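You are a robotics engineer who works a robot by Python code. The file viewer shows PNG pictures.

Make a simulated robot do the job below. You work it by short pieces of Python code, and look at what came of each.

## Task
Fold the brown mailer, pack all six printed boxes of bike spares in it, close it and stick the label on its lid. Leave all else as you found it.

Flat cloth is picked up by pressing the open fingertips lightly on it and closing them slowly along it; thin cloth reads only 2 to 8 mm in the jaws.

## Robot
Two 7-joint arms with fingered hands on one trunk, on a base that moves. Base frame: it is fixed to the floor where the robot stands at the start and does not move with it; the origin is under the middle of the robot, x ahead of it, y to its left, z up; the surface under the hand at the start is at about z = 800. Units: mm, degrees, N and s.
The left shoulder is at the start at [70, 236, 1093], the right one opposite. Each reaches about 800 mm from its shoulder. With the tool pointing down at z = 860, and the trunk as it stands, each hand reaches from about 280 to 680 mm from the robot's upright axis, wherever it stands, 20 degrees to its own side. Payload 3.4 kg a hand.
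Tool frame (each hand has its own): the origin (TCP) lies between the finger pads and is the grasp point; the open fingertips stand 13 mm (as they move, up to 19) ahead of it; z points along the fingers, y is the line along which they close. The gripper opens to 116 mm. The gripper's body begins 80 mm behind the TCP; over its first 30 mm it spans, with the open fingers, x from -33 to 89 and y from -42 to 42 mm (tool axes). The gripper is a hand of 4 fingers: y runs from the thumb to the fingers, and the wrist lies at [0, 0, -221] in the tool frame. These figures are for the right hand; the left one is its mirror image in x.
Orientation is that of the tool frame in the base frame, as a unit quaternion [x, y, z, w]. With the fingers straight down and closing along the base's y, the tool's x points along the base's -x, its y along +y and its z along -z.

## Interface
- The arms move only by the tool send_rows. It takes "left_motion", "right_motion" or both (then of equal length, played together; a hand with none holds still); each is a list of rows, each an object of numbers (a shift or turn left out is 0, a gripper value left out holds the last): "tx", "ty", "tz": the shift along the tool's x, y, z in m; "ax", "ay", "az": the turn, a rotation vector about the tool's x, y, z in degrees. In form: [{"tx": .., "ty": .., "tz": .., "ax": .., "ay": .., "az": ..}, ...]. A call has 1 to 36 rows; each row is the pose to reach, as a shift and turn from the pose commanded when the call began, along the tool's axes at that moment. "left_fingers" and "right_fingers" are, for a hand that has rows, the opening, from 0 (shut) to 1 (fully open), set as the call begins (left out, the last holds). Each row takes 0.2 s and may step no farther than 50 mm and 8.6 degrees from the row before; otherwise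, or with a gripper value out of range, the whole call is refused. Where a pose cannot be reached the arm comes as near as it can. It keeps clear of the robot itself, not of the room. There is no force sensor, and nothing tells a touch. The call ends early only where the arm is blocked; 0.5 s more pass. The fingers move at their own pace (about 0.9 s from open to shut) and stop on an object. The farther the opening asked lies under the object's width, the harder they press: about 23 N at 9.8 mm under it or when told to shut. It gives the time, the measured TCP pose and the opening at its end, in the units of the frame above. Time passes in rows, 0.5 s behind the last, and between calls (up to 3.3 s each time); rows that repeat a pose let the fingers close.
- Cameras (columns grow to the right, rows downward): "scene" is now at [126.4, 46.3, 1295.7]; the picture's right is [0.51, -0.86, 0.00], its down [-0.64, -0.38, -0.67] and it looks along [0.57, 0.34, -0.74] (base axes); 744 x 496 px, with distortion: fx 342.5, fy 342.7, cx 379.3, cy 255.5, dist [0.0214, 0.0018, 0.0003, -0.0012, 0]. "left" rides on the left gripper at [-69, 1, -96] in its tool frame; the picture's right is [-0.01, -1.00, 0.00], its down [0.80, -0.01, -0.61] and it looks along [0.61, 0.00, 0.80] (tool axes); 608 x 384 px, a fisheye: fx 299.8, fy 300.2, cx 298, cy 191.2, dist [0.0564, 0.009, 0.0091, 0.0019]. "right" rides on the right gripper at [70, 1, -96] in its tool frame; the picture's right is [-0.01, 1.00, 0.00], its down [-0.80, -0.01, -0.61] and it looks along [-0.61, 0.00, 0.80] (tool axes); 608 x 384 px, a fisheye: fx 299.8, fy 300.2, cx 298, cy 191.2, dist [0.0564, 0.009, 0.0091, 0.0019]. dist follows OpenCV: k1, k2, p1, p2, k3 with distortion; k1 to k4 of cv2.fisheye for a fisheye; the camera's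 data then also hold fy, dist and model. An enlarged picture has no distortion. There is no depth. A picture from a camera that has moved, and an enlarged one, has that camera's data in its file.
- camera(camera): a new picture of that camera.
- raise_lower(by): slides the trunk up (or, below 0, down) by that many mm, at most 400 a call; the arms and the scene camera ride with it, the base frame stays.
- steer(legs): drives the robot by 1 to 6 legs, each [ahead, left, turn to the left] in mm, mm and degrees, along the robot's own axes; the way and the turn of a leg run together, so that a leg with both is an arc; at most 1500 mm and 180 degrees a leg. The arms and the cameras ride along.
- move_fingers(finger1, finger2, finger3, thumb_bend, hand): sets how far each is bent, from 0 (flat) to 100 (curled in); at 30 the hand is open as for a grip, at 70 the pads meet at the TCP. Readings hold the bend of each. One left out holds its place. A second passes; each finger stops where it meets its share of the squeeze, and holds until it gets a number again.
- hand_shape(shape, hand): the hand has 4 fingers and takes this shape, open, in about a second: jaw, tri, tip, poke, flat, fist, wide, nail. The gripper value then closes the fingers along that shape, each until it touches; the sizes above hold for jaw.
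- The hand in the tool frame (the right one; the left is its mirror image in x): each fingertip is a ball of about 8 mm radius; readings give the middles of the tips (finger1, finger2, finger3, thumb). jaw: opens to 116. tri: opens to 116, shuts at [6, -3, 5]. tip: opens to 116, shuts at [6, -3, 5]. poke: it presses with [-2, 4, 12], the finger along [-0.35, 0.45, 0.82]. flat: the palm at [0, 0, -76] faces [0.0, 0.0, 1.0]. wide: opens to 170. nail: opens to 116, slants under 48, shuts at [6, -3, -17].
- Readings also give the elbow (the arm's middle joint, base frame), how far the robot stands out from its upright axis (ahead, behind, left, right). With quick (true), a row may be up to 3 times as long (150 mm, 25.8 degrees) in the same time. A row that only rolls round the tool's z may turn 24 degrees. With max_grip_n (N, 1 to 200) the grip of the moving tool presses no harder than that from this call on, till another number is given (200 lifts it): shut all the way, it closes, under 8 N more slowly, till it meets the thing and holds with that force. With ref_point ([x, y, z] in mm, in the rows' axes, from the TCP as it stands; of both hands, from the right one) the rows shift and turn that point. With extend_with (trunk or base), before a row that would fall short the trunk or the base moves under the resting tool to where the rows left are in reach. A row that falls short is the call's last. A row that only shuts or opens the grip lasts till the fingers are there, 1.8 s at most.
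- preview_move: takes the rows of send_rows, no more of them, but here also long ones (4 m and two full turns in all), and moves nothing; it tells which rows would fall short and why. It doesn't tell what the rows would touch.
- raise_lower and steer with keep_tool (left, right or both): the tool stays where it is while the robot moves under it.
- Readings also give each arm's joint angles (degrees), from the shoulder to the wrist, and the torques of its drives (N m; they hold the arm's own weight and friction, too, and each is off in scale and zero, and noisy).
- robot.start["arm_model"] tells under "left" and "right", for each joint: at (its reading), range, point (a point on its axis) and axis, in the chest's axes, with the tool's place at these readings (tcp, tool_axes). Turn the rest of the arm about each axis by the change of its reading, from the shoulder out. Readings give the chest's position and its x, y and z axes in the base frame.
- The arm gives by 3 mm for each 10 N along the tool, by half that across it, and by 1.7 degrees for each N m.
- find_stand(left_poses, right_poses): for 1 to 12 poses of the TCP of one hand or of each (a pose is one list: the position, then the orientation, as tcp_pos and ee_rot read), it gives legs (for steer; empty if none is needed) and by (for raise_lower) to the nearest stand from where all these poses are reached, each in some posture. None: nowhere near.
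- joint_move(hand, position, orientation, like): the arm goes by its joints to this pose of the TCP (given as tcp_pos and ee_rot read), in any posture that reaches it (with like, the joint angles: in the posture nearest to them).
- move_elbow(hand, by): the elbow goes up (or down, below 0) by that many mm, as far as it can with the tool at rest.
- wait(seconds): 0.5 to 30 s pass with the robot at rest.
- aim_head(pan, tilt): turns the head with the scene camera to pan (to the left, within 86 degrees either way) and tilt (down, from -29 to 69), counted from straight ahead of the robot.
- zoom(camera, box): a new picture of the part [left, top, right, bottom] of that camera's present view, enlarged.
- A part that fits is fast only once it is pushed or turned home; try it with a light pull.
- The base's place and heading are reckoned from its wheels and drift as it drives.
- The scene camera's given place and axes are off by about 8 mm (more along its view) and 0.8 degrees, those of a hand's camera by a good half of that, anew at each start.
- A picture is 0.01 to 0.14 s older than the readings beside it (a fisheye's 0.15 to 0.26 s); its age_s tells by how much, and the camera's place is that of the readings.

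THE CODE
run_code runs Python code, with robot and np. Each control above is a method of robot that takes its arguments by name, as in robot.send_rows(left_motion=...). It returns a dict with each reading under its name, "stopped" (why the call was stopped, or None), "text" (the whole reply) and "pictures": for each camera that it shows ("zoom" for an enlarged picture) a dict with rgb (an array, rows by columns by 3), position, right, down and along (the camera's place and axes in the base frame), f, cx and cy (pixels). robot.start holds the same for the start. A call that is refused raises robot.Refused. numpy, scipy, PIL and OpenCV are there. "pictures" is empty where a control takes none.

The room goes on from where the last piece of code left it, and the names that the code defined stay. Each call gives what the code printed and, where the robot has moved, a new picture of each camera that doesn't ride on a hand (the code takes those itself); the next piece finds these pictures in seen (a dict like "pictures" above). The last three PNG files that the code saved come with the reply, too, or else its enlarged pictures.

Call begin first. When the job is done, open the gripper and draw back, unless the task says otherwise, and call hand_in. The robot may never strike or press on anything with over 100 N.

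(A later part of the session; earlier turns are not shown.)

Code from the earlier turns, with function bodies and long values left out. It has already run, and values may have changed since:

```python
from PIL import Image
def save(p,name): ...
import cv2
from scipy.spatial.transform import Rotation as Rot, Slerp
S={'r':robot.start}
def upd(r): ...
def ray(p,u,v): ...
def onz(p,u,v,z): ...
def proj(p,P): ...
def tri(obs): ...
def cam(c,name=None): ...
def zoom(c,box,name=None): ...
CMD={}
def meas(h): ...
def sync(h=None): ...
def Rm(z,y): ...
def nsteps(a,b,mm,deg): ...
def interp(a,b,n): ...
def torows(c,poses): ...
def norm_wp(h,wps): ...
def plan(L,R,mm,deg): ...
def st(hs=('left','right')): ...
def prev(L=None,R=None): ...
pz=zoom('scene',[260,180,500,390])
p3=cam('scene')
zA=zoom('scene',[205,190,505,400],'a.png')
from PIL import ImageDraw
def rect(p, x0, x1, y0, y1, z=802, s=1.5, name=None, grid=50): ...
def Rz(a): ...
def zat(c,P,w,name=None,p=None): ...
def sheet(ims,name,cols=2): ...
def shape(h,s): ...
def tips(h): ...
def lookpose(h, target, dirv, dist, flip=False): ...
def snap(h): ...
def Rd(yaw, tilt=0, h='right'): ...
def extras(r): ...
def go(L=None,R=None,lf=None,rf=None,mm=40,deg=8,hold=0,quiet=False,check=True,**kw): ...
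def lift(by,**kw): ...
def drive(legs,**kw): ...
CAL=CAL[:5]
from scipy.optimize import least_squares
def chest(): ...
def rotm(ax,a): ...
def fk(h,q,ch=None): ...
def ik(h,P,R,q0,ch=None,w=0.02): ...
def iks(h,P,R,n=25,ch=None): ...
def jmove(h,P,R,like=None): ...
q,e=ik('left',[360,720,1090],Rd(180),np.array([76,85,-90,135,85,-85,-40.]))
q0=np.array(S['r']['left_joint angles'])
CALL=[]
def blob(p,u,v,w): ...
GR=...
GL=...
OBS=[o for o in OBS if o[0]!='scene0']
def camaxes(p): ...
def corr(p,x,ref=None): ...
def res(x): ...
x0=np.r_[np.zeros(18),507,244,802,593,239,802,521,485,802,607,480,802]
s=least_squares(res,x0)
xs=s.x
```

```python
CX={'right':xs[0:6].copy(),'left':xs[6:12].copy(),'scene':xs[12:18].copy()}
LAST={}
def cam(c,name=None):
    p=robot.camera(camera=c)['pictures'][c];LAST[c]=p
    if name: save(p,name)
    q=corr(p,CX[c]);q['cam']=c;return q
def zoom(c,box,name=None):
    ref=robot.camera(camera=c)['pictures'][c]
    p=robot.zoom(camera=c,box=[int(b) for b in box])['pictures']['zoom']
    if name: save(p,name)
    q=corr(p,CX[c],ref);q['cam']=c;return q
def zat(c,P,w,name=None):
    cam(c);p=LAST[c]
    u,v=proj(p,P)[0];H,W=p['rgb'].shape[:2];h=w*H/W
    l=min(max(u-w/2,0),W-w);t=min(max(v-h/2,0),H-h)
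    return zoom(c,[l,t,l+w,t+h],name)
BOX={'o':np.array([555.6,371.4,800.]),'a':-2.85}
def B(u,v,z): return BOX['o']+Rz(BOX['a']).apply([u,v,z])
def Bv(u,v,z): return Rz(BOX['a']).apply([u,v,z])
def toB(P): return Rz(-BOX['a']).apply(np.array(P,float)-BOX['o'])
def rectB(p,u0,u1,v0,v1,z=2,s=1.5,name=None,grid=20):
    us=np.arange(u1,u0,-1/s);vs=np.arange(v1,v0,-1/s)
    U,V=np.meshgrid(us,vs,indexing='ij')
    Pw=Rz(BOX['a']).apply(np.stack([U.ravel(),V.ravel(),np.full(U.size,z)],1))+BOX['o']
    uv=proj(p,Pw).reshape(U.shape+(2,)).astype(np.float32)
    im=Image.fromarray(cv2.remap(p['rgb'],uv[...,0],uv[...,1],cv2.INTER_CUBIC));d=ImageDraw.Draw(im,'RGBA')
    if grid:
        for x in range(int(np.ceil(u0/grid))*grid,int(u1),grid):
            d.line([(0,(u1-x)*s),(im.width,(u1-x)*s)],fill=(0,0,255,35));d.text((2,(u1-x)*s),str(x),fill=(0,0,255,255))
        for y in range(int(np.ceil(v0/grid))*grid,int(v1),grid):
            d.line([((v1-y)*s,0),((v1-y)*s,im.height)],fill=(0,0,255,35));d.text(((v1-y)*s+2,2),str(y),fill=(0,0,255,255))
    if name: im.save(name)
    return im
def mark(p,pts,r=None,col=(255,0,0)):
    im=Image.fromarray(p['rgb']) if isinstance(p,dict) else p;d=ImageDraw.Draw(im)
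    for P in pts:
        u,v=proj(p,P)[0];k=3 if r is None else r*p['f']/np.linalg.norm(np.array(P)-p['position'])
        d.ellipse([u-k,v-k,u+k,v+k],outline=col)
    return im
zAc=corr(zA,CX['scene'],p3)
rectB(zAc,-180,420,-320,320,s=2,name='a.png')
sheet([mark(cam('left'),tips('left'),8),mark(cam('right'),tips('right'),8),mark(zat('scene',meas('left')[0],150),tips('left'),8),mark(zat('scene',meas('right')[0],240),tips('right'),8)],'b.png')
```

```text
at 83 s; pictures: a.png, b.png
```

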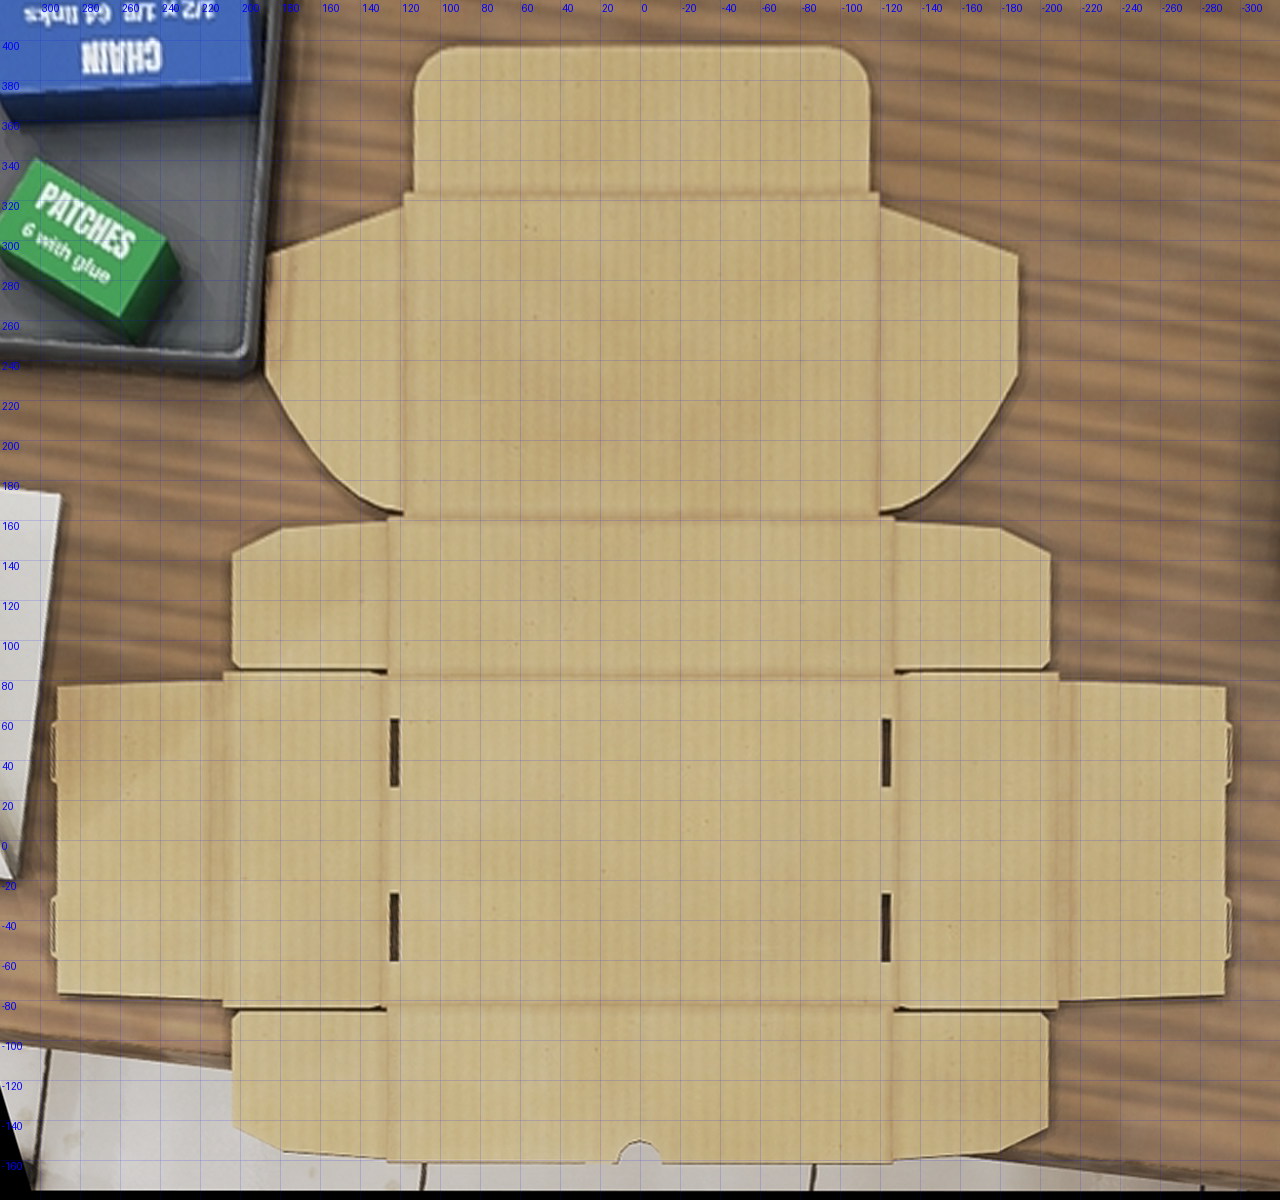

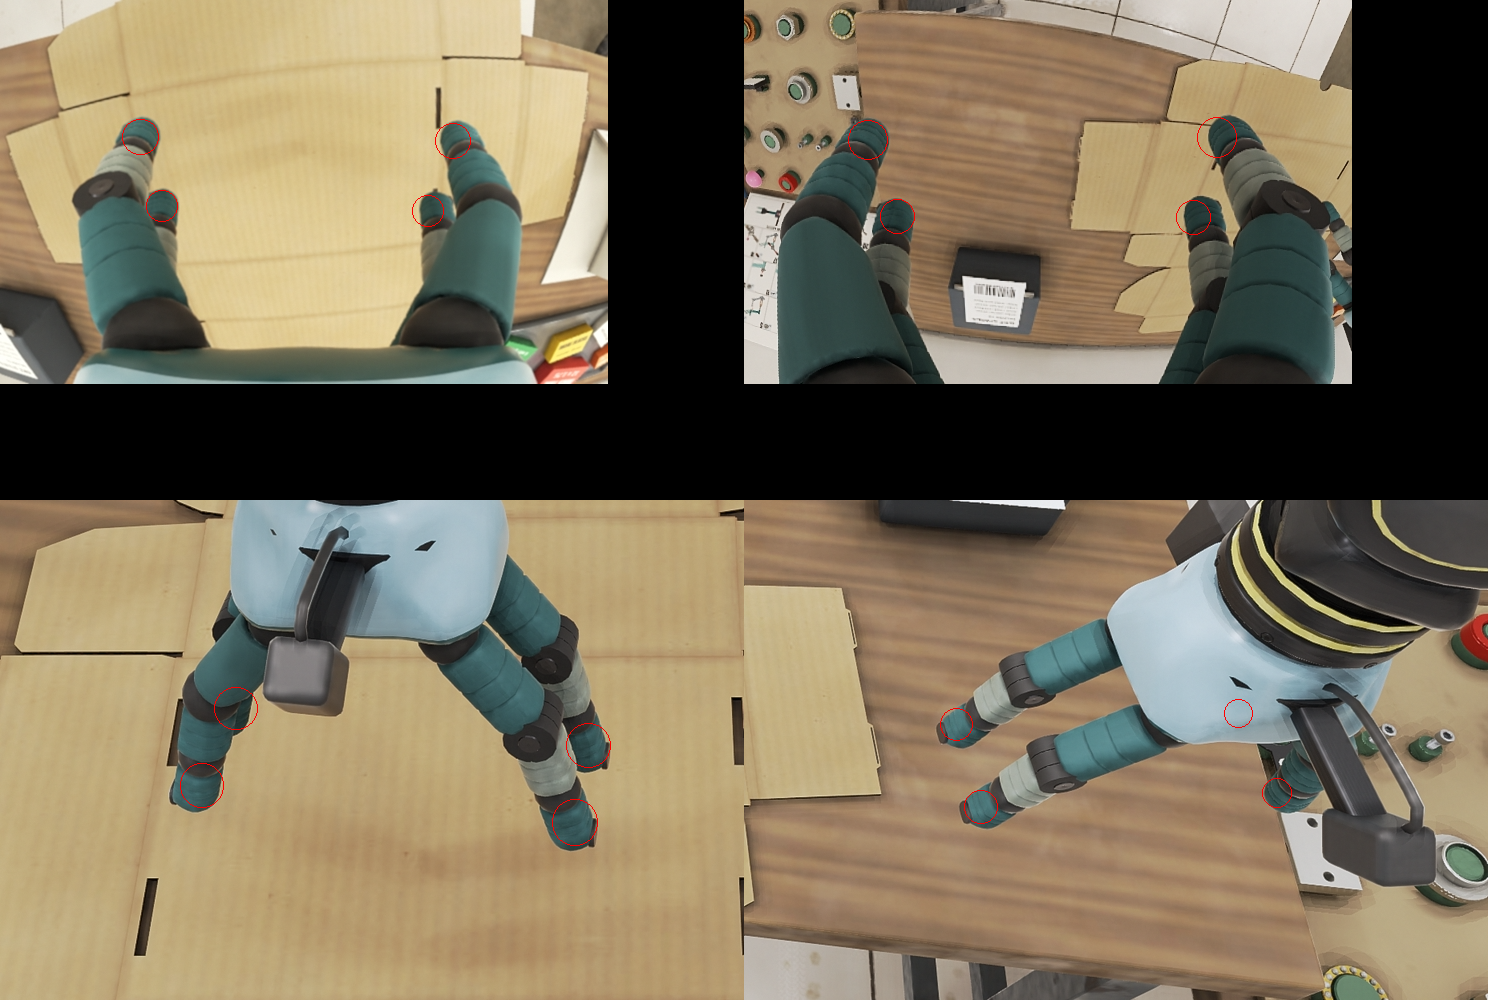

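```python
def mir(poly): return [(u,-v) for u,v in poly]
earB=[(86,126.5),(86,204),(143,204),(156,180),(159.5,126.5)]
earF=[(-u,v) for u,v in earB]
flap=[(164,118.5),(166,130),(172,141),(185,156),(205,171),(233,187.5),(293,187.5),(317,118.5)]
# name: parent, hinge point, outward dir, polygon
PAN={'base':(None,None,None,[(-82.5,-130),(-82.5,130),(82.5,130),(82.5,-130)]),
 'F':('base',(-82.5,0),(-1,0),[(-82.5,-126.5),(-82.5,126.5),(-161.5,126.5),(-161.5,-126.5)]),
 'K':('base',(82.5,0),(1,0),[(82.5,-126.5),(82.5,126.5),(161.3,126.5),(161.3,-126.5)]),
 'lid':('K',(161.3,0),(1,0),[(161.3,-118.5),(161.3,118.5),(323.5,118.5),(323.5,-118.5)]),
 'tuck':('lid',(323.5,0),(1,0),[(323.5,-114),(323.5,114),(378,114),(391,108),(397,95),(397,-95),(391,-108),(378,-114)])}
for n,s in (('L',1),('R',-1)):
    m=(lambda p:p) if s>0 else mir
    PAN['eF'+n]=('F',(0,126.5*s),(0,s),m(earF));PAN['eK'+n]=('K',(0,126.5*s),(0,s),m(earB))
    PAN['fl'+n]=('lid',(0,118.5*s),(0,s),m(flap))
    PAN['S'+n]=('base',(0,130*s),(0,s),m([(-83.5,130),(-83.5,209),(83.5,209),(83.5,130)]))
    PAN['T'+n]=('S'+n,(0,209*s),(0,s),m([(-80,209),(-80,216),(80,216),(80,209)]))
    PAN['I'+n]=('T'+n,(0,216*s),(0,s),m([(-80,216),(-77,292),(77,292),(80,216)]))
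ANG={k:0. for k in PAN}
def xf(n,A):
    par,hp,od,_=PAN[n]
    if par is None: return np.eye(3),np.array([0,0,1.5])
    Rp,tp=xf(par,A);ax=np.cross([od[0],od[1],0],[0,0,1.]);Ri=rotm(ax,np.radians(A.get(n,0)));h=np.array([hp[0],hp[1],0.])
    return Rp@Ri,tp+Rp@(h-Ri@h)
def pp(n,u,v,w=0,A=None):
    R_,t=xf(n,{**ANG,**(A or {})});return R_@np.array([u,v,w],float)+t
def polyB(n,A=None): return np.array([pp(n,u,v,0,A) for u,v in PAN[n][3]])
def overlay(p,A=None,names=None,name=None,im=None,col=(255,0,0)):
    im=im or Image.fromarray(p['rgb']);d=ImageDraw.Draw(im)
    for n in names or PAN:
        P=np.array([B(*q) for q in polyB(n,A)])
        for a,b in zip(P,np.roll(P,-1,0)):
            L=a+(b-a)*np.linspace(0,1,9)[:,None]
            if ((L-p['position'])@p['along']).min()<5: continue
            d.line([tuple(x) for x in proj(p,L)],fill=col)
    if name: im.save(name)
    return im
def handpts(h,f=1.0,tipsT=None):
    # spheres (centre, radius) in the tool frame
    o=[];sx=1 if h=='right' else -1
    if tipsT is None: tipsT=[(x,s*(8+58*f),5) for x in(19,-19) for s in(1,-1)];sg=[1,-1,1,-1]
    else: sg=[1,1,-1,-1]
    for (x,y,z),s in zip(tipsT,sg):
        b=np.array([27*s,-80.]);t=np.array([y,z]);d=np.linalg.norm(t-b);L1,L2=46,51.5
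        a=(L1**2-L2**2+d*d)/(2*d);hh=np.sqrt(max(L1**2-a*a,0));e=(t-b)/d;n=np.array([e[1],-e[0]])*s
        k=b+e*a+n*hh
        for w in np.linspace(0,1,7): q=k+(t-k)*w;o.append((x,q[0],q[1],9.5-1.5*w))
        for w in np.linspace(0,1,5)[:-1]: q=b+(k-b)*w;o.append((x,q[0],q[1],10))
    for x in(-18,0,18):
        for y in(-27,0,27):
            for z in(-92,-108): o.append((x,y,z,16))
    for z in(-130,-150,-170,-190): o.append((0,0,z,31))
    o.append((0,0,-221,48))
    for x,z,r in((72,-104,18),(78,-118,16),(45,-110,10)): o.append((sx*x,0,z,r))
    return np.array(o,float)
def handW(h,P,R,f=1.0,tipsT=None):
    s=handpts(h,f,tipsT);return R.apply(s[:,:3])+P,s[:,3]
def pdist(n,Pb,A=None):
    R_,t=xf(n,{**ANG,**(A or {})});L=(Pb-t)@R_;poly=np.array(PAN[n][3],np.float32)
    d2=np.array([max(0,-cv2.pointPolygonTest(poly,(float(a),float(b)),True)) for a,b in L[:,:2]])
    return np.hypot(d2,L[:,2])-1.5,L
def clear(h,P,R,f=1.0,A=None,tipsT=None,lim=12):
    C,r=handW(h,P,R,f,tipsT);Pb=np.array([toB(c) for c in C]);o={'table':round(float((Pb[:,2]-r).min()),1)}
    for n in PAN:
        d=(pdist(n,Pb,A)[0]-r)
        if d.min()<lim: o[n]=(round(float(d.min()),1),int(d.argmin()))
    return o
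def hh(PL,RL,fl,PR,RR,fr):
    a,ra=handW('left',PL,RL,fl);b,rb=handW('right',PR,RR,fr)
    return (np.linalg.norm(a[:,None]-b[None],axis=2)-ra[:,None]-rb[None]).min()
def RB(z,y): return Rz(BOX['a'])*Rm(z,y)
p=zat('scene',B(50,0,0),400);overlay(p,name='a.png')
# front wall path, right hand as a fork
def forkF(th,phi,r=62,v=40,off=0):
    c=pp('F',-82.5-r,v,off,{'F':th});ph=np.radians(phi)
    z=np.array([np.cos(ph),0,-np.sin(ph)]);y=np.array([np.sin(ph),0,np.cos(ph)])
    return B(*(c-5*z)),RB(z,y)
for th,phi in((0,30),(45,55),(90,85),(130,105)):
    P,R=forkF(th,phi);print(th,P,clear('right',P,R,0.22,{'F':th}),[(round(m),q,e) for m,q,e in iks('right',P,R,8)[:2]])
```

```text
0 [408.9 418.8 804. ] {'table': -27.3, 'F': (8.5, 6)} [(18, array([ 15.9,  -5.1, -97.7,  79.2, -43.1, -90.6,  99. ]), array([220.7, 130.8, 981.3])), (18, array([ -0.4,  -5.3, -80.9,  79.2, -61.8, -78.9,  90. ]), array([153.4, 135.9, 972.3]))]
45 [428.5 417.8 849.4] {'table': 25.4, 'F': (10.9, 17)} [(15, array([  5.3,  -8.4, -70.3,  95.7, -30.5, -91.9,  65.3]), array([186.1, 147.1, 977.5])), (4, array([  80. ,  -18.9, -123.8,   95.7, -134. ,   82. ,  -49.8]), array([ 398.5,  178.1, 1182.6]))]
90 [474.8 415.5 868.5] {'table': 53.7, 'F': (11.2, 28)} [(17, array([  69.5,   -5.5,  -97.8,   80. , -114.4,   81.2,  -91.5]), array([ 401.6,  121.4, 1143.9])), (16, array([  76.4,   -6.9, -104.7,   80. , -106.6,   75.2,  -89.2]), array([ 409.9,  126.6, 1171.8]))]
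130 [516.3 413.4 853.8] {'table': 35.6, 'F': (9.3, 17)} [(4, array([  67.2,  -19.1,  -91.3,   37.3,  -95.7,   85.1, -123.8]), array([ 383.7,  184.6, 1144.9])), (4, array([ 67.4, -19.1, -91.8,  37.3,  84.9, -84.9,  56.1]), array([ 384. ,  184.8, 1145.6]))]
at 83 s; pictures: a.png
```

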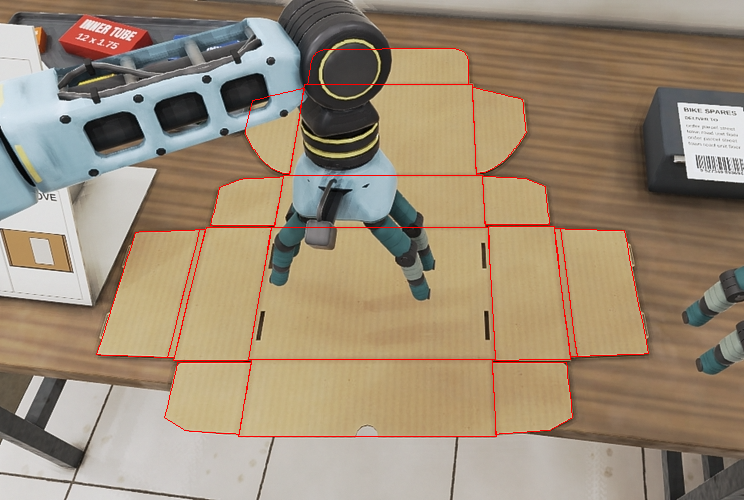

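```python
def jac(h):
    q=np.array(S['r'][h+'_joint angles'],float);p,M,pts=fk(h,q);J=np.zeros((6,7))
    for i in range(7):
        d=np.zeros(7);d[i]=0.1;p2,M2,_=fk(h,q+d)
        J[:3,i]=(p2-p)/1000/np.radians(.1);J[3:,i]=Rot.from_matrix(M2@M.T).as_rotvec()/np.radians(.1)
    return J
def tq(h): return np.array(S['r'][h+'_joint torques'],float)
def force(h,t0):
    J=jac(h)[:3];return np.linalg.lstsq(J.T,tq(h)-t0,rcond=None)[0]
RLh=RB([0,0,-1],[0,-1,0])
go(L=(B(10,0,40),RLh),lf=0.7,hold=3)
go(L=(B(10,0,24),RLh),mm=5);t0=tq('left')
for z in (21,19,17,15,13,11):
    go(L=(B(10,0,z),RLh),quiet=True,hold=1);print(z,toB(meas('left')[0]),tips('left')[:,2]-808,force('left',t0))
```

```text
left [569.  373.4 840. ] err [3.4 2.5 0. ] 0.2 deg open 80.9 J [65.2, 24.6, -89.2, 83.9, 68.3, -78.4, -28.2] elb [415.1, 629.1, 1134.5]
left [568.9 372.6 824.3] err [3.3 1.7 0.3] 0.3 deg open 81.5 J [64.4, 23.8, -90.9, 81.8, 67.9, -76.0, -28.5] elb [416.0, 623.1, 1131.9]
21 [12.3  3.  21.7] [8.9 8.  9.4 8.6] [ 0.5 -0.7 -1.1]
19 [11.8  2.6 19.9] [7.2 6.3 7.5 6.7] [ 0.8 -0.6 -0.9]
17 [10.8  1.4 15.9] [3.2 2.3 3.5 2.7] [-0.4  0.7  0.8]
15 [11.6  2.2 15.2] [2.4 1.5 2.9 2.1] [ 0.5 -0.9 -2.5]
13 [11.6  2.2 15.1] [2.3 1.4 2.8 2. ] [ 0.8 -1.2 -9.4]
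11 [11.4  0.3 15.2] [3.3 1.7 3.  3.5] [  0.9  -1.9 -11.5]
at 90 s; pictures: scene
```

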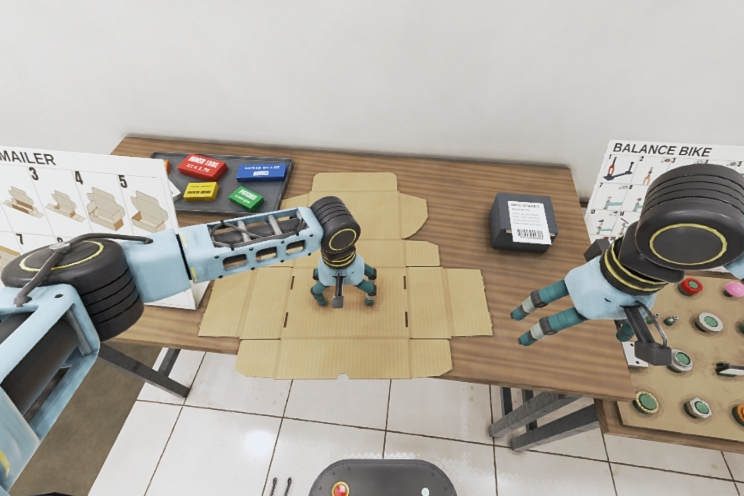

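```python
print('disp',onz(corr(p3,CX['scene']),483,271,800),onz(corr(p3,CX['scene']),534,276,800))
TE=B(-138.6,0,0);TA=-9.75   # table edge point, table heading
newo=B(-18.6,-70,0)
BOX={'o':newo,'a':TA}
RLh=RB([0,0,-1],[0,-1,0])
go(L=(B(10,0,12.5),RLh),mm=8,deg=1);print(force('left',t0))
go(L=(B(10,0,60),RLh),mm=15)
p=zat('scene',B(50,0,0),420);overlay(p,name='a.png')
```

```text
disp [675.6  31.8 800. ] [654.1 -93.9 800. ]
left [547.  305.  816.1] err [3.6 4.3 3.6] 0.5 deg open 76.9 J [62.7, 12.4, -91.6, 75.7, 65.5, -76.2, -29.4] elb [418.8, 570.9, 1115.4]
[ -3.7  -4.8 -10.7]
left [545.7 302.6 859.5] err [ 2.3  1.9 -0.5] 0.3 deg open 80.3 J [67.4, 14.4, -90.5, 82.0, 68.7, -80.8, -26.8] elb [430.1, 582.3, 1138.4]
at 94 s; pictures: scene, a.png
```

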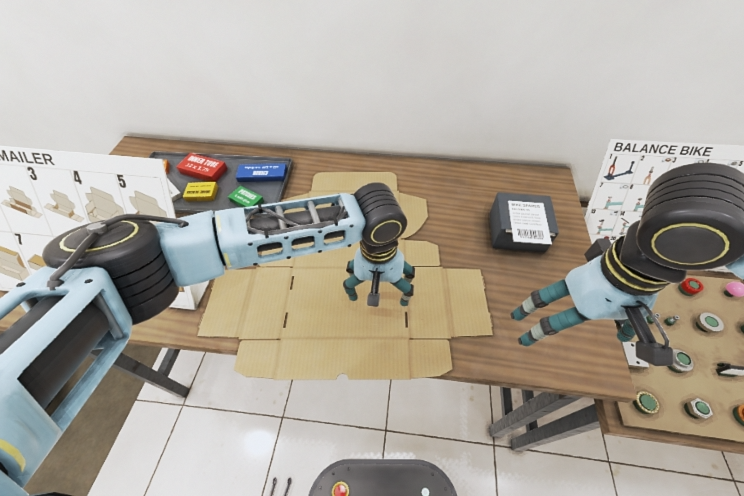

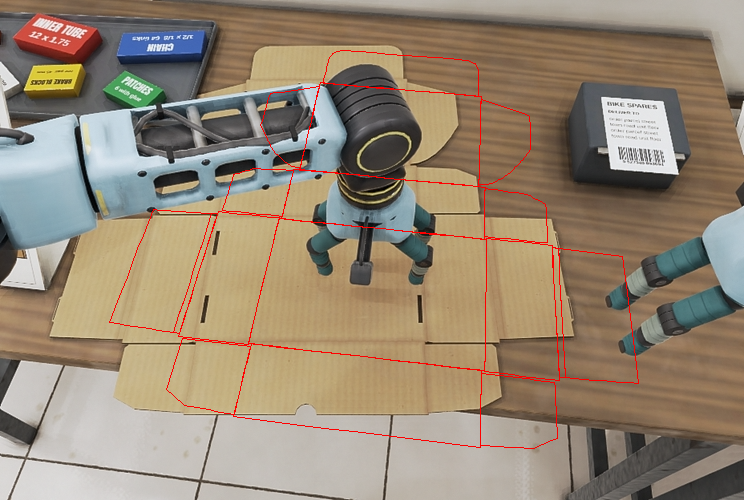

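```python
BOX={'o':np.array([555.6,371.4,800.]),'a':-2.85}
SL=np.array([(-43.6,-123.2),(43.6,-123.2),(-43.6,123.2),(43.6,123.2)])
def fitbox(pairs,setit=True):
    a=np.array([x[0] for x in pairs],float)[:,:2];b=np.array([x[1] for x in pairs],float)[:,:2]
    ac,bc=a-a.mean(0),b-b.mean(0);th=np.arctan2((ac[:,0]*bc[:,1]-ac[:,1]*bc[:,0]).sum(),(ac*bc).sum())
    M=np.array([[np.cos(th),-np.sin(th)],[np.sin(th),np.cos(th)]]);o=b.mean(0)-M@a.mean(0)
    print('box',o,'%.2f'%np.degrees(th),'res',np.linalg.norm(a@M.T+o-b,axis=1))
    if setit: BOX['o']=np.r_[o,800.];BOX['a']=float(np.degrees(th))
def slots(p,ks=(0,1,2,3),w=22,setit=True):
    prs=[]
    for k in ks:
        uv=proj(p,B(*SL[k],2))[0];c=blob(p,*uv,w);prs.append((SL[k],onz(p,*c,802)))
    fitbox(prs,setit)
go(L=([450,520,960],Rd(180)))
p=zat('scene',B(0,0,0),300);slots(p);overlay(p,name='a.png')
```

```text
left [451.3 521.9 959. ] err [ 1.3  1.9 -1. ] 0.3 deg open 80.3 J [71.0, 68.8, -83.2, 133.5, 77.4, -86.5, -22.1] elb [308.5, 797.2, 1205.4]
box [555.5 372. ] -2.87 res [0.3 0.3 0.1 0.1]
at 96 s; pictures: scene, a.png
```

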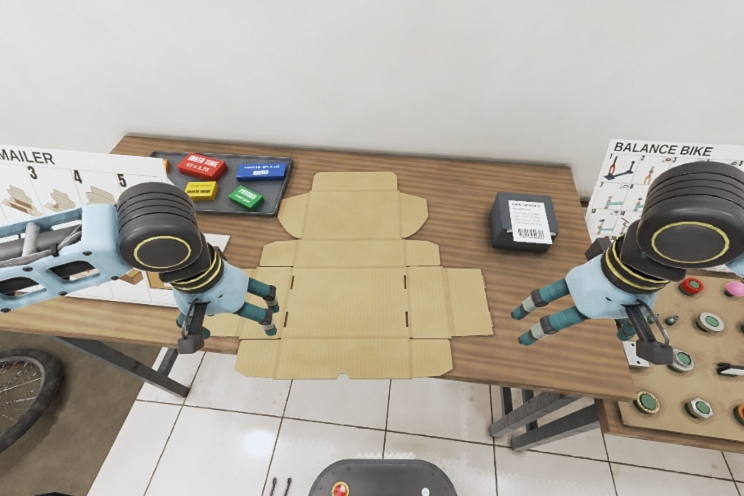

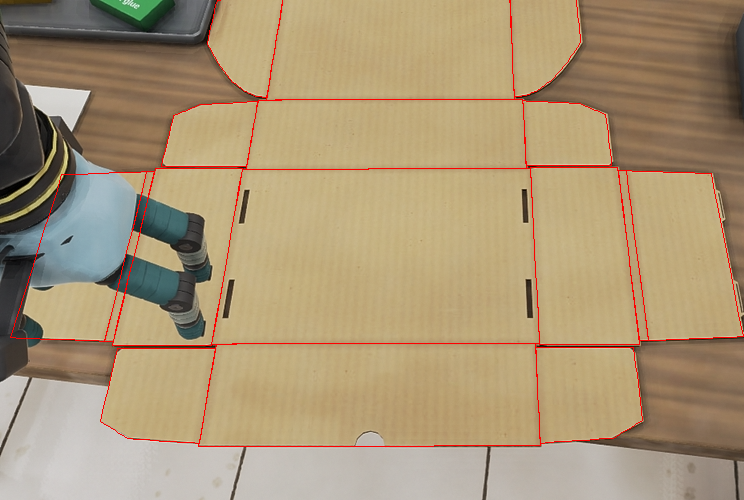

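```python
def forkF(th,phi,r=66,v=75,off=0,sg=-1):
    c=pp('F',-82.5-r,v,off,{'F':th});ph=np.radians(phi)
    z=np.array([np.cos(ph),0,-np.sin(ph)]);y=sg*np.array([np.sin(ph),0,np.cos(ph)])
    return B(*(c-5*z)),RB(z,y)
def simpath(h,wps,q=None,ch=None,show=True):
    q=np.array(S['r'][h+'_joint angles'],float) if q is None else q
    a=None
    for w in wps:
        seq=[w] if a is None else interp(a,w,nsteps(a,w,40,10))
        em=0
        for P,R in seq: q,e=ik(h,P,R,q,ch);em=max(em,e)
        a=w
        if show: print(np.round(w[0]),'q',np.round(q),'e%.1f'%em,'elb',np.round(fk(h,q,ch)[2][3]))
    return q
P,R=forkF(0,20)
wps=[CMD['left'],(B(-230,90,120),forkF(0,70)[1]),(P+Bv(-50,0,0),R),(P,R),forkF(45,50),forkF(90,80),forkF(130,100)]
simpath('left',wps)
prev(L=wps[1:])
```

```text
[450. 520. 960.] q [ 71.  69. -83. 133.  77. -86. -22.] e0.0 elb [ 312.  791. 1206.]
[330. 473. 920.] q [  55.   40. -100.  142.   37. -107.  -76.] e66.9 elb [ 369.  698. 1110.]
[356. 457. 803.] q [  20.   41. -117.  111.  -62.  -98.  -60.] e52.4 elb [ 249.  712. 1031.]
[406. 455. 803.] q [  25.   42. -113.  110.  -57.  -93.  -60.] e0.0 elb [ 268.  714. 1040.]
[427. 454. 852.] q [  39.   55. -101.  137.  -11.  -84.  -81.] e0.0 elb [ 298.  755. 1100.]
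[476. 451. 872.] q [  54.   51.  -83.  125.   49.  -82. -105.] e0.0 elb [ 346.  741. 1133.]
[520. 449. 857.] q [  57.   39.  -78.   95.   72.  -89. -124.] e0.0 elb [ 383.  691. 1124.]
left hand would fall short: row 1, 2, 3, 4 (row 1: joint 4 at its end (1 is at the shoulder); short by 91.0 mm and 63.0 degrees; another posture of the arm reaches the last pose; with extend_with the robot looks for a place from which the rows are in reach)
left fingertips at the last pose, as now bent (base frame): [[473.0, 472.0, 860.0], [472.0, 434.0, 861.0], [566.0, 430.0, 844.0], [569.0, 466.0, 844.0]]
at 96 s; pictures: scene
```

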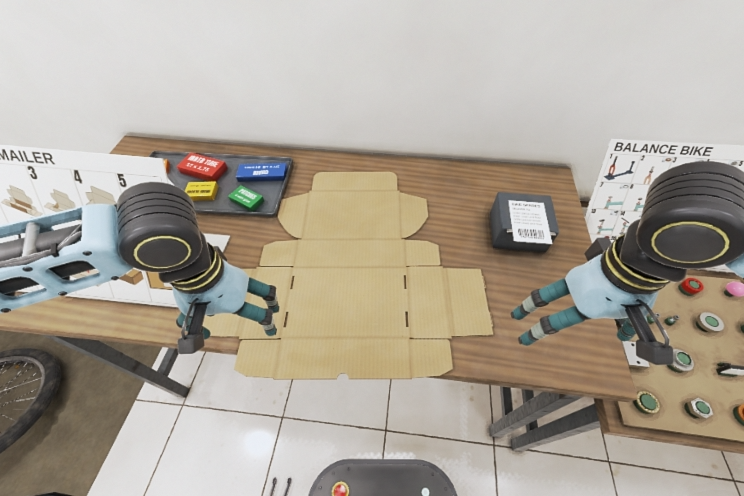

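```python
P,R=forkF(0,15)
wps=[(B(-120,90,110),forkF(0,85)[1]),(B(-190,75,50),forkF(0,60)[1]),(B(-205,75,15),forkF(0,35)[1]),(P+Bv(-45,0,0),R)]
simpath('left',[CMD['left']]+wps+[(P,R)])
go(L=wps,lf=0.3,mm=30,deg=6)
p=cam('left');overlay(p,name='a.png')
p=zat('scene',B(-120,75,0),260);overlay(p,name='b.png')
```

```text
[450. 520. 960.] q [ 71.  69. -83. 133.  77. -86. -22.] e0.0 elb [ 312.  791. 1206.]
[440. 468. 910.] q [  71.   58.  -96.  133.   63.  -80. -101.] e0.0 elb [ 350.  760. 1187.]
[370. 456. 850.] q [  49.   52. -114.  142.   -1.  -88.  -75.] e8.6 elb [ 322.  746. 1112.]
[355. 457. 815.] q [  36.   43. -127.  126.  -41.  -99.  -61.] e0.0 elb [ 300.  717. 1060.]
[361. 457. 803.] q [  30.   34. -130.  106.  -56. -108.  -53.] e0.0 elb [ 287.  681. 1027.]
[406. 455. 803.] q [  34.   35. -127.  106.  -53. -103.  -53.] e0.0 elb [ 304.  685. 1039.]
left [363.2 458.9 801.8] err [ 2.  2. -1.] 0.4 deg open 35.3 J [18.0, 39.6, -115.2, 105.3, -66.4, -99.5, -58.0] elb [241.6, 707.0, 1023.5]
at 103 s; pictures: scene, a.png, b.png
```

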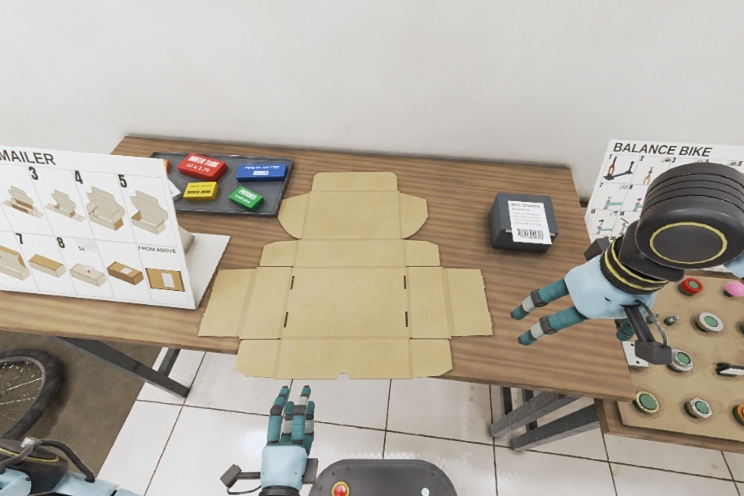

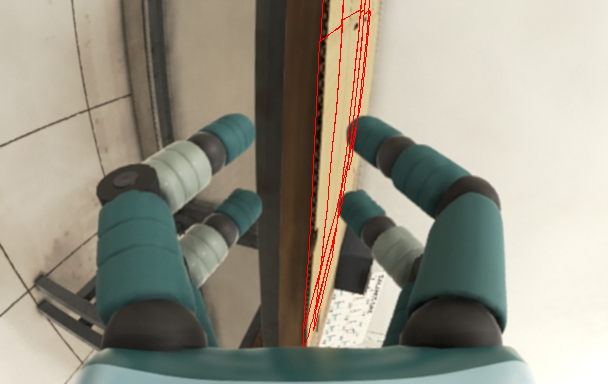

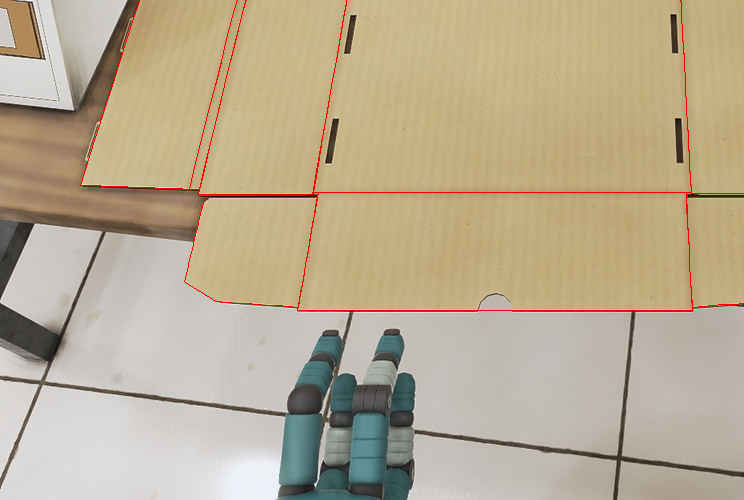

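```python
go(L=forkF(0,15,r=67),mm=12)
go(L=(None,None),lf=0,hold=3,max_grip_n=12)
print(toB(tips('left')[0]),[toB(t) for t in tips('left')])
BOX={'o':newo.copy(),'a':TA}
go(L=forkF(0,15,r=67),mm=8,deg=1)
go(L=(None,None),lf=0.25,hold=3)
p=zat('scene',B(30,0,0),400);overlay(p,name='a.png')
```

```text
left [407.8 456.7 801.5] err [ 2.6  2.  -1.3] 0.2 deg open 35.3 J [21.7, 40.6, -111.9, 105.2, -62.8, -94.2, -58.2] elb [258.3, 709.5, 1030.6]
left [407.9 456.7 801.7] err [ 2.7  2.  -1.1] 0.4 deg open 1.9 J [21.8, 40.6, -111.9, 105.2, -62.9, -94.1, -58.1] elb [258.3, 709.5, 1030.6]
[-149.9   96.1   -5.5] [array([-149.9,   96.1,   -5.5]), array([-149.3,   58.2,   -5. ]), array([-145.6,   58.3,    8.2]), array([-146.3,   95.8,    8.8])]
left [395.4 405.2 802.2] err [ 1.3  2.7 -0.6] 0.5 deg open 2.7 J [21.6, 35.3, -112.8, 103.6, -64.5, -91.3, -62.4] elb [265.3, 687.8, 1019.0]
left [395.2 405.2 801.8] err [ 1.1  2.7 -1. ] 0.3 deg open 29.7 J [21.7, 35.5, -112.9, 103.6, -64.6, -91.0, -62.4] elb [261.0, 689.7, 1018.5]
at 110 s; pictures: scene, a.png
```

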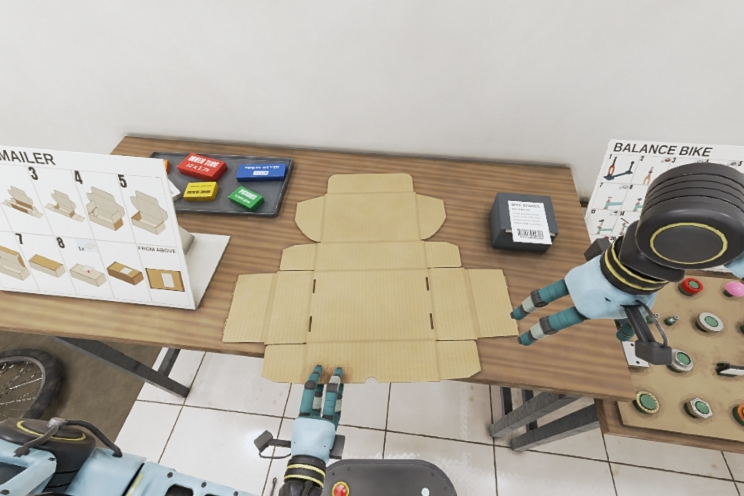

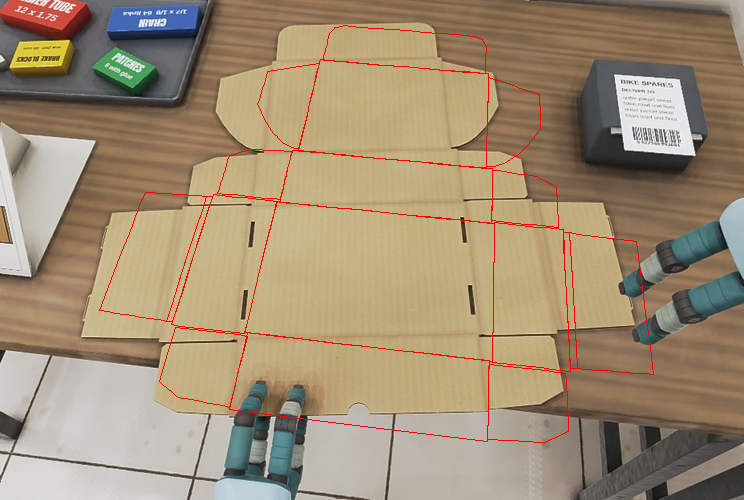

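```python
fitbox([(SL[k],onz(p,*uv,802)) for k,uv in enumerate([(471,300),(464,230),(244,304),(251,234)])])
p=zat('scene',B(0,0,0),300);slots(p)
print([toB(t) for t in tips('left')])
def edge_u(v):
    n=Rz(TA).apply([1,0,0]);return ((TE-B(0,v,0))@n)/(Bv(1,0,0)@n)
print([edge_u(v) for v in (100,56,0,-100)])
RRh=RB([0,0,-1],[0,1,0])
go(R=[(B(35,-75,120),RRh),(B(35,-65,25),RRh)],rf=0.5)
t0r=tq('right')
go(R=(B(35,-65,12.5),RRh),mm=4,hold=1);print(force('right',t0r))
```

```text
box [546.  322.8] -1.85 res [0.3 0.7 0.  0.5]
box [546.2 322.8] -1.67 res [0.3 0.3 0.2 0.1]
[array([-152. ,   97.2,  -19.9]), array([-156.7,   59.7,  -21.2]), array([-146. ,   58.4,   22.4]), array([-141. ,   95.9,   22.1])]
[np.float64(-123.76693002812067), np.float64(-130.0143899726262), np.float64(-137.96570262926963), np.float64(-152.1644752304186)]
right [578.3 259.8 823.7] err [-1.   3.  -1.3] 0.5 deg open 58.1 J [75.1, 12.4, -106.3, 70.3, 82.4, -67.0, -30.7] elb [405.6, 36.3, 1168.5]
right [576.4 259.7 816.2] err [-2.9  2.9  3.7] 0.3 deg open 58.1 J [74.1, 11.8, -106.5, 68.9, 81.5, -66.2, -30.9] elb [404.1, 39.0, 1164.3]
[ -1.3   0.1 -13. ]
at 114 s; pictures: scene, 194_zoom.png
```

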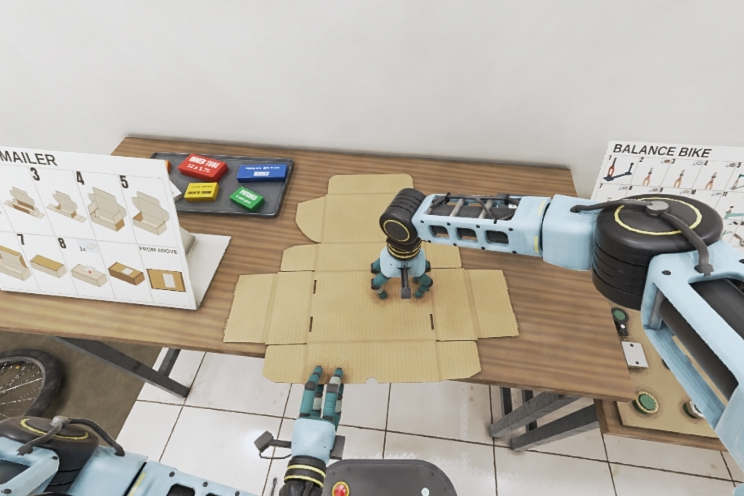

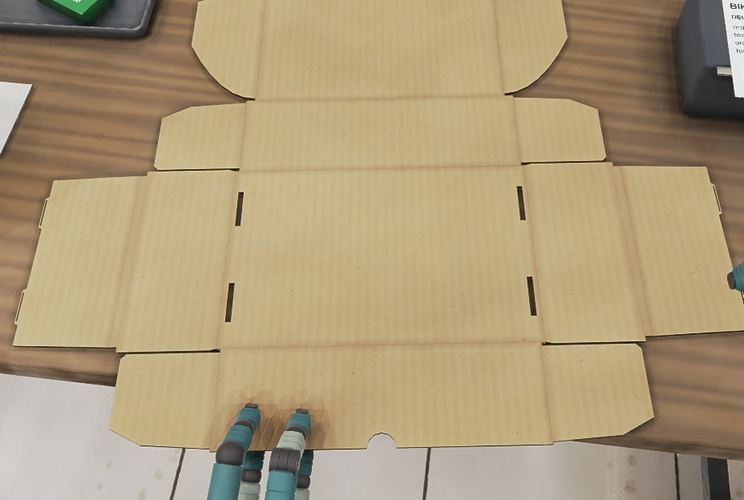

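```python
def phiF(th): return np.interp(th,[0,30,60,90,140],[15,35,58,80,105])
go(L=forkF(0,15,r=66,v=65),mm=6,deg=3,max_grip_n=30)
t0=tq('left')
go(L=[forkF(t,phiF(t),r=62,v=65) for t in range(5,61,5)],lf=0.15,mm=8,deg=5,hold=1)
print(force('left',t0),force('right',t0r))
pa=zat('scene',B(-50,0,20),340);ia=overlay(pa,{'F':60},['F','eFL','eFR','base'])
la=cam('left')
go(L=(None,None),lf=1,hold=5)
pb=zat('scene',B(-50,0,20),340);ib=overlay(pb,{'F':30},['F','eFL','eFR','base'])
sheet([ia,ib,la,cam('left')],'a.png')
```

```text
left [395.4 393.5 802.1] err [ 0.5  1.3 -0.7] 0.2 deg open 29.7 J [18.4, 28.5, -109.0, 99.3, -61.0, -97.6, -63.8] elb [253.6, 660.0, 1002.3]
left [432.5 395.6 858.6] err [ 0.5  4.5 -0.8] 0.5 deg open 16.7 J [29.6, 40.0, -83.9, 131.6, 1.4, -92.1, -93.2] elb [299.6, 701.9, 1047.8]
[ 6.2 -0.7  7.7] [ -3.   -1.4 -13.9]
left [432.9 394.2 857.7] err [ 0.9  3.1 -1.7] 0.4 deg open 115.5 J [29.6, 39.9, -83.8, 131.5, 1.2, -92.2, -93.1] elb [299.6, 701.9, 1047.8]
at 121 s; pictures: scene, a.png
```

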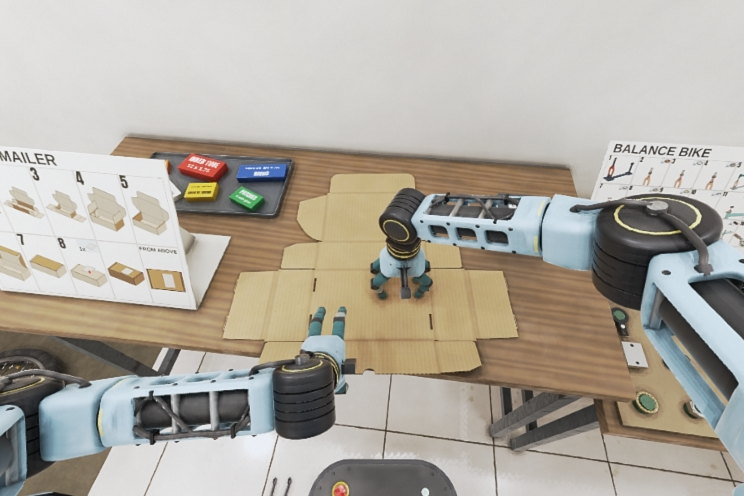

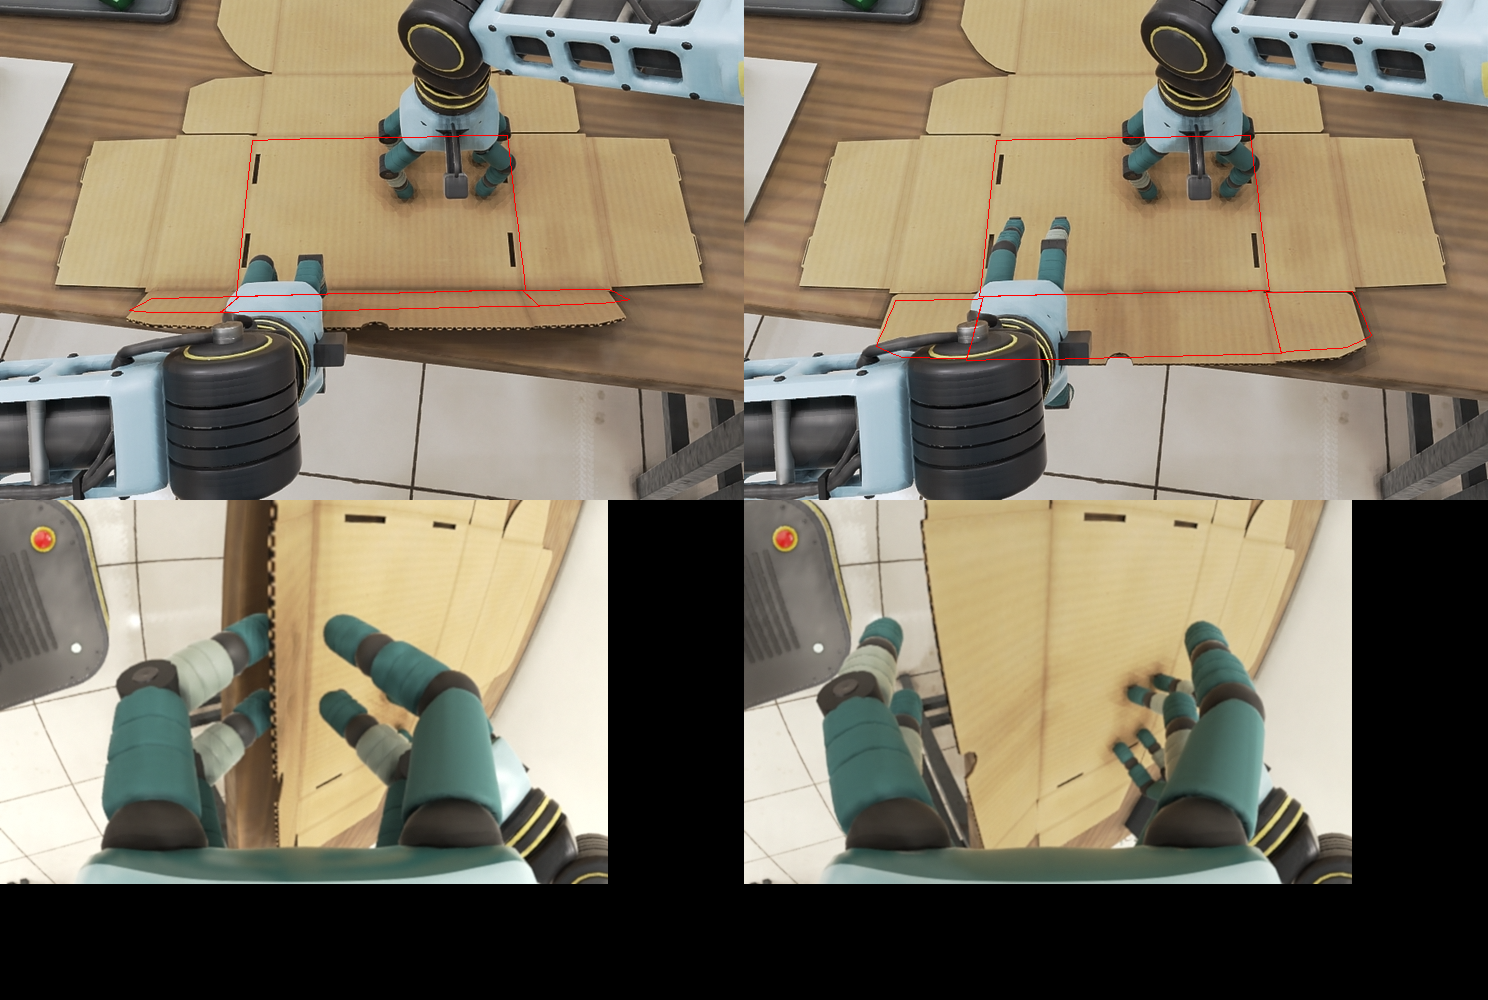

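```python
def fitang(p,n,pt,uv,lo=-20,hi=200,A=None,key=None):
    key=key or n;ths=np.arange(lo,hi,0.5);P=np.array([B(*pp(n,pt[0],pt[1],0,{**(A or {}),key:t})) for t in ths])
    d=np.linalg.norm(proj(p,P)-np.array(uv),axis=1);i=d.argmin();return ths[i],round(float(d[i]),1)
print(fitang(pa,'F',(-161.5,-11),(388,326),0,90),fitang(pb,'F',(-161.5,-11),(388,363),0,90))
go(L=forkF(45,phiF(45),r=60,v=65),mm=8)
go(L=(None,None),lf=0.15,hold=3)
go(L=[forkF(t,phiF(t),r=60,v=65) for t in range(50,116,5)],mm=8,deg=5,hold=1)
pa=zat('scene',B(-50,0,20),340);ia=overlay(pa,{'F':108},['F','eFL','eFR','base'])
la=cam('left');print(force('right',t0r))
go(L=forkF(90,phiF(90),r=60,v=65),lf=0.7,hold=4,mm=8)
pb=zat('scene',B(-50,0,20),340);ib=overlay(pb,{'F':75},['F','eFL','eFR','base']);lb=cam('left')
sheet([ia,ib,overlay(la,{'F':108},['F','base']),overlay(lb,{'F':75},['F','base'])],'a.png')
```

```text
(np.float64(50.5), 5.9) (np.float64(25.5), 6.2)
left [420.4 393.7 846.4] err [ 0.6  2.2 -1.2] 0.3 deg open 115.5 J [27.3, 39.3, -93.7, 129.7, -18.5, -92.3, -86.0] elb [287.3, 701.5, 1039.8]
left [421.  394.5 846.4] err [ 1.2  3.  -1.2] 0.3 deg open 17.7 J [27.3, 39.3, -93.7, 129.6, -18.5, -92.1, -86.0] elb [287.3, 701.5, 1039.8]
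left [491.6 391.3 862.3] err [0.4 1.9 1.4] 0.7 deg open 17.0 J [42.0, 30.4, -64.8, 105.1, 53.0, -97.1, -115.2] elb [359.0, 662.0, 1064.6]
[ -1.8  -1.  -14.1]
left [465.9 392.7 864.9] err [ 1.1  2.5 -1.5] 0.3 deg open 81.3 J [38.1, 36.0, -69.9, 120.3, 38.3, -94.5, -105.4] elb [339.0, 687.5, 1063.6]
at 131 s; pictures: scene, a.png
```

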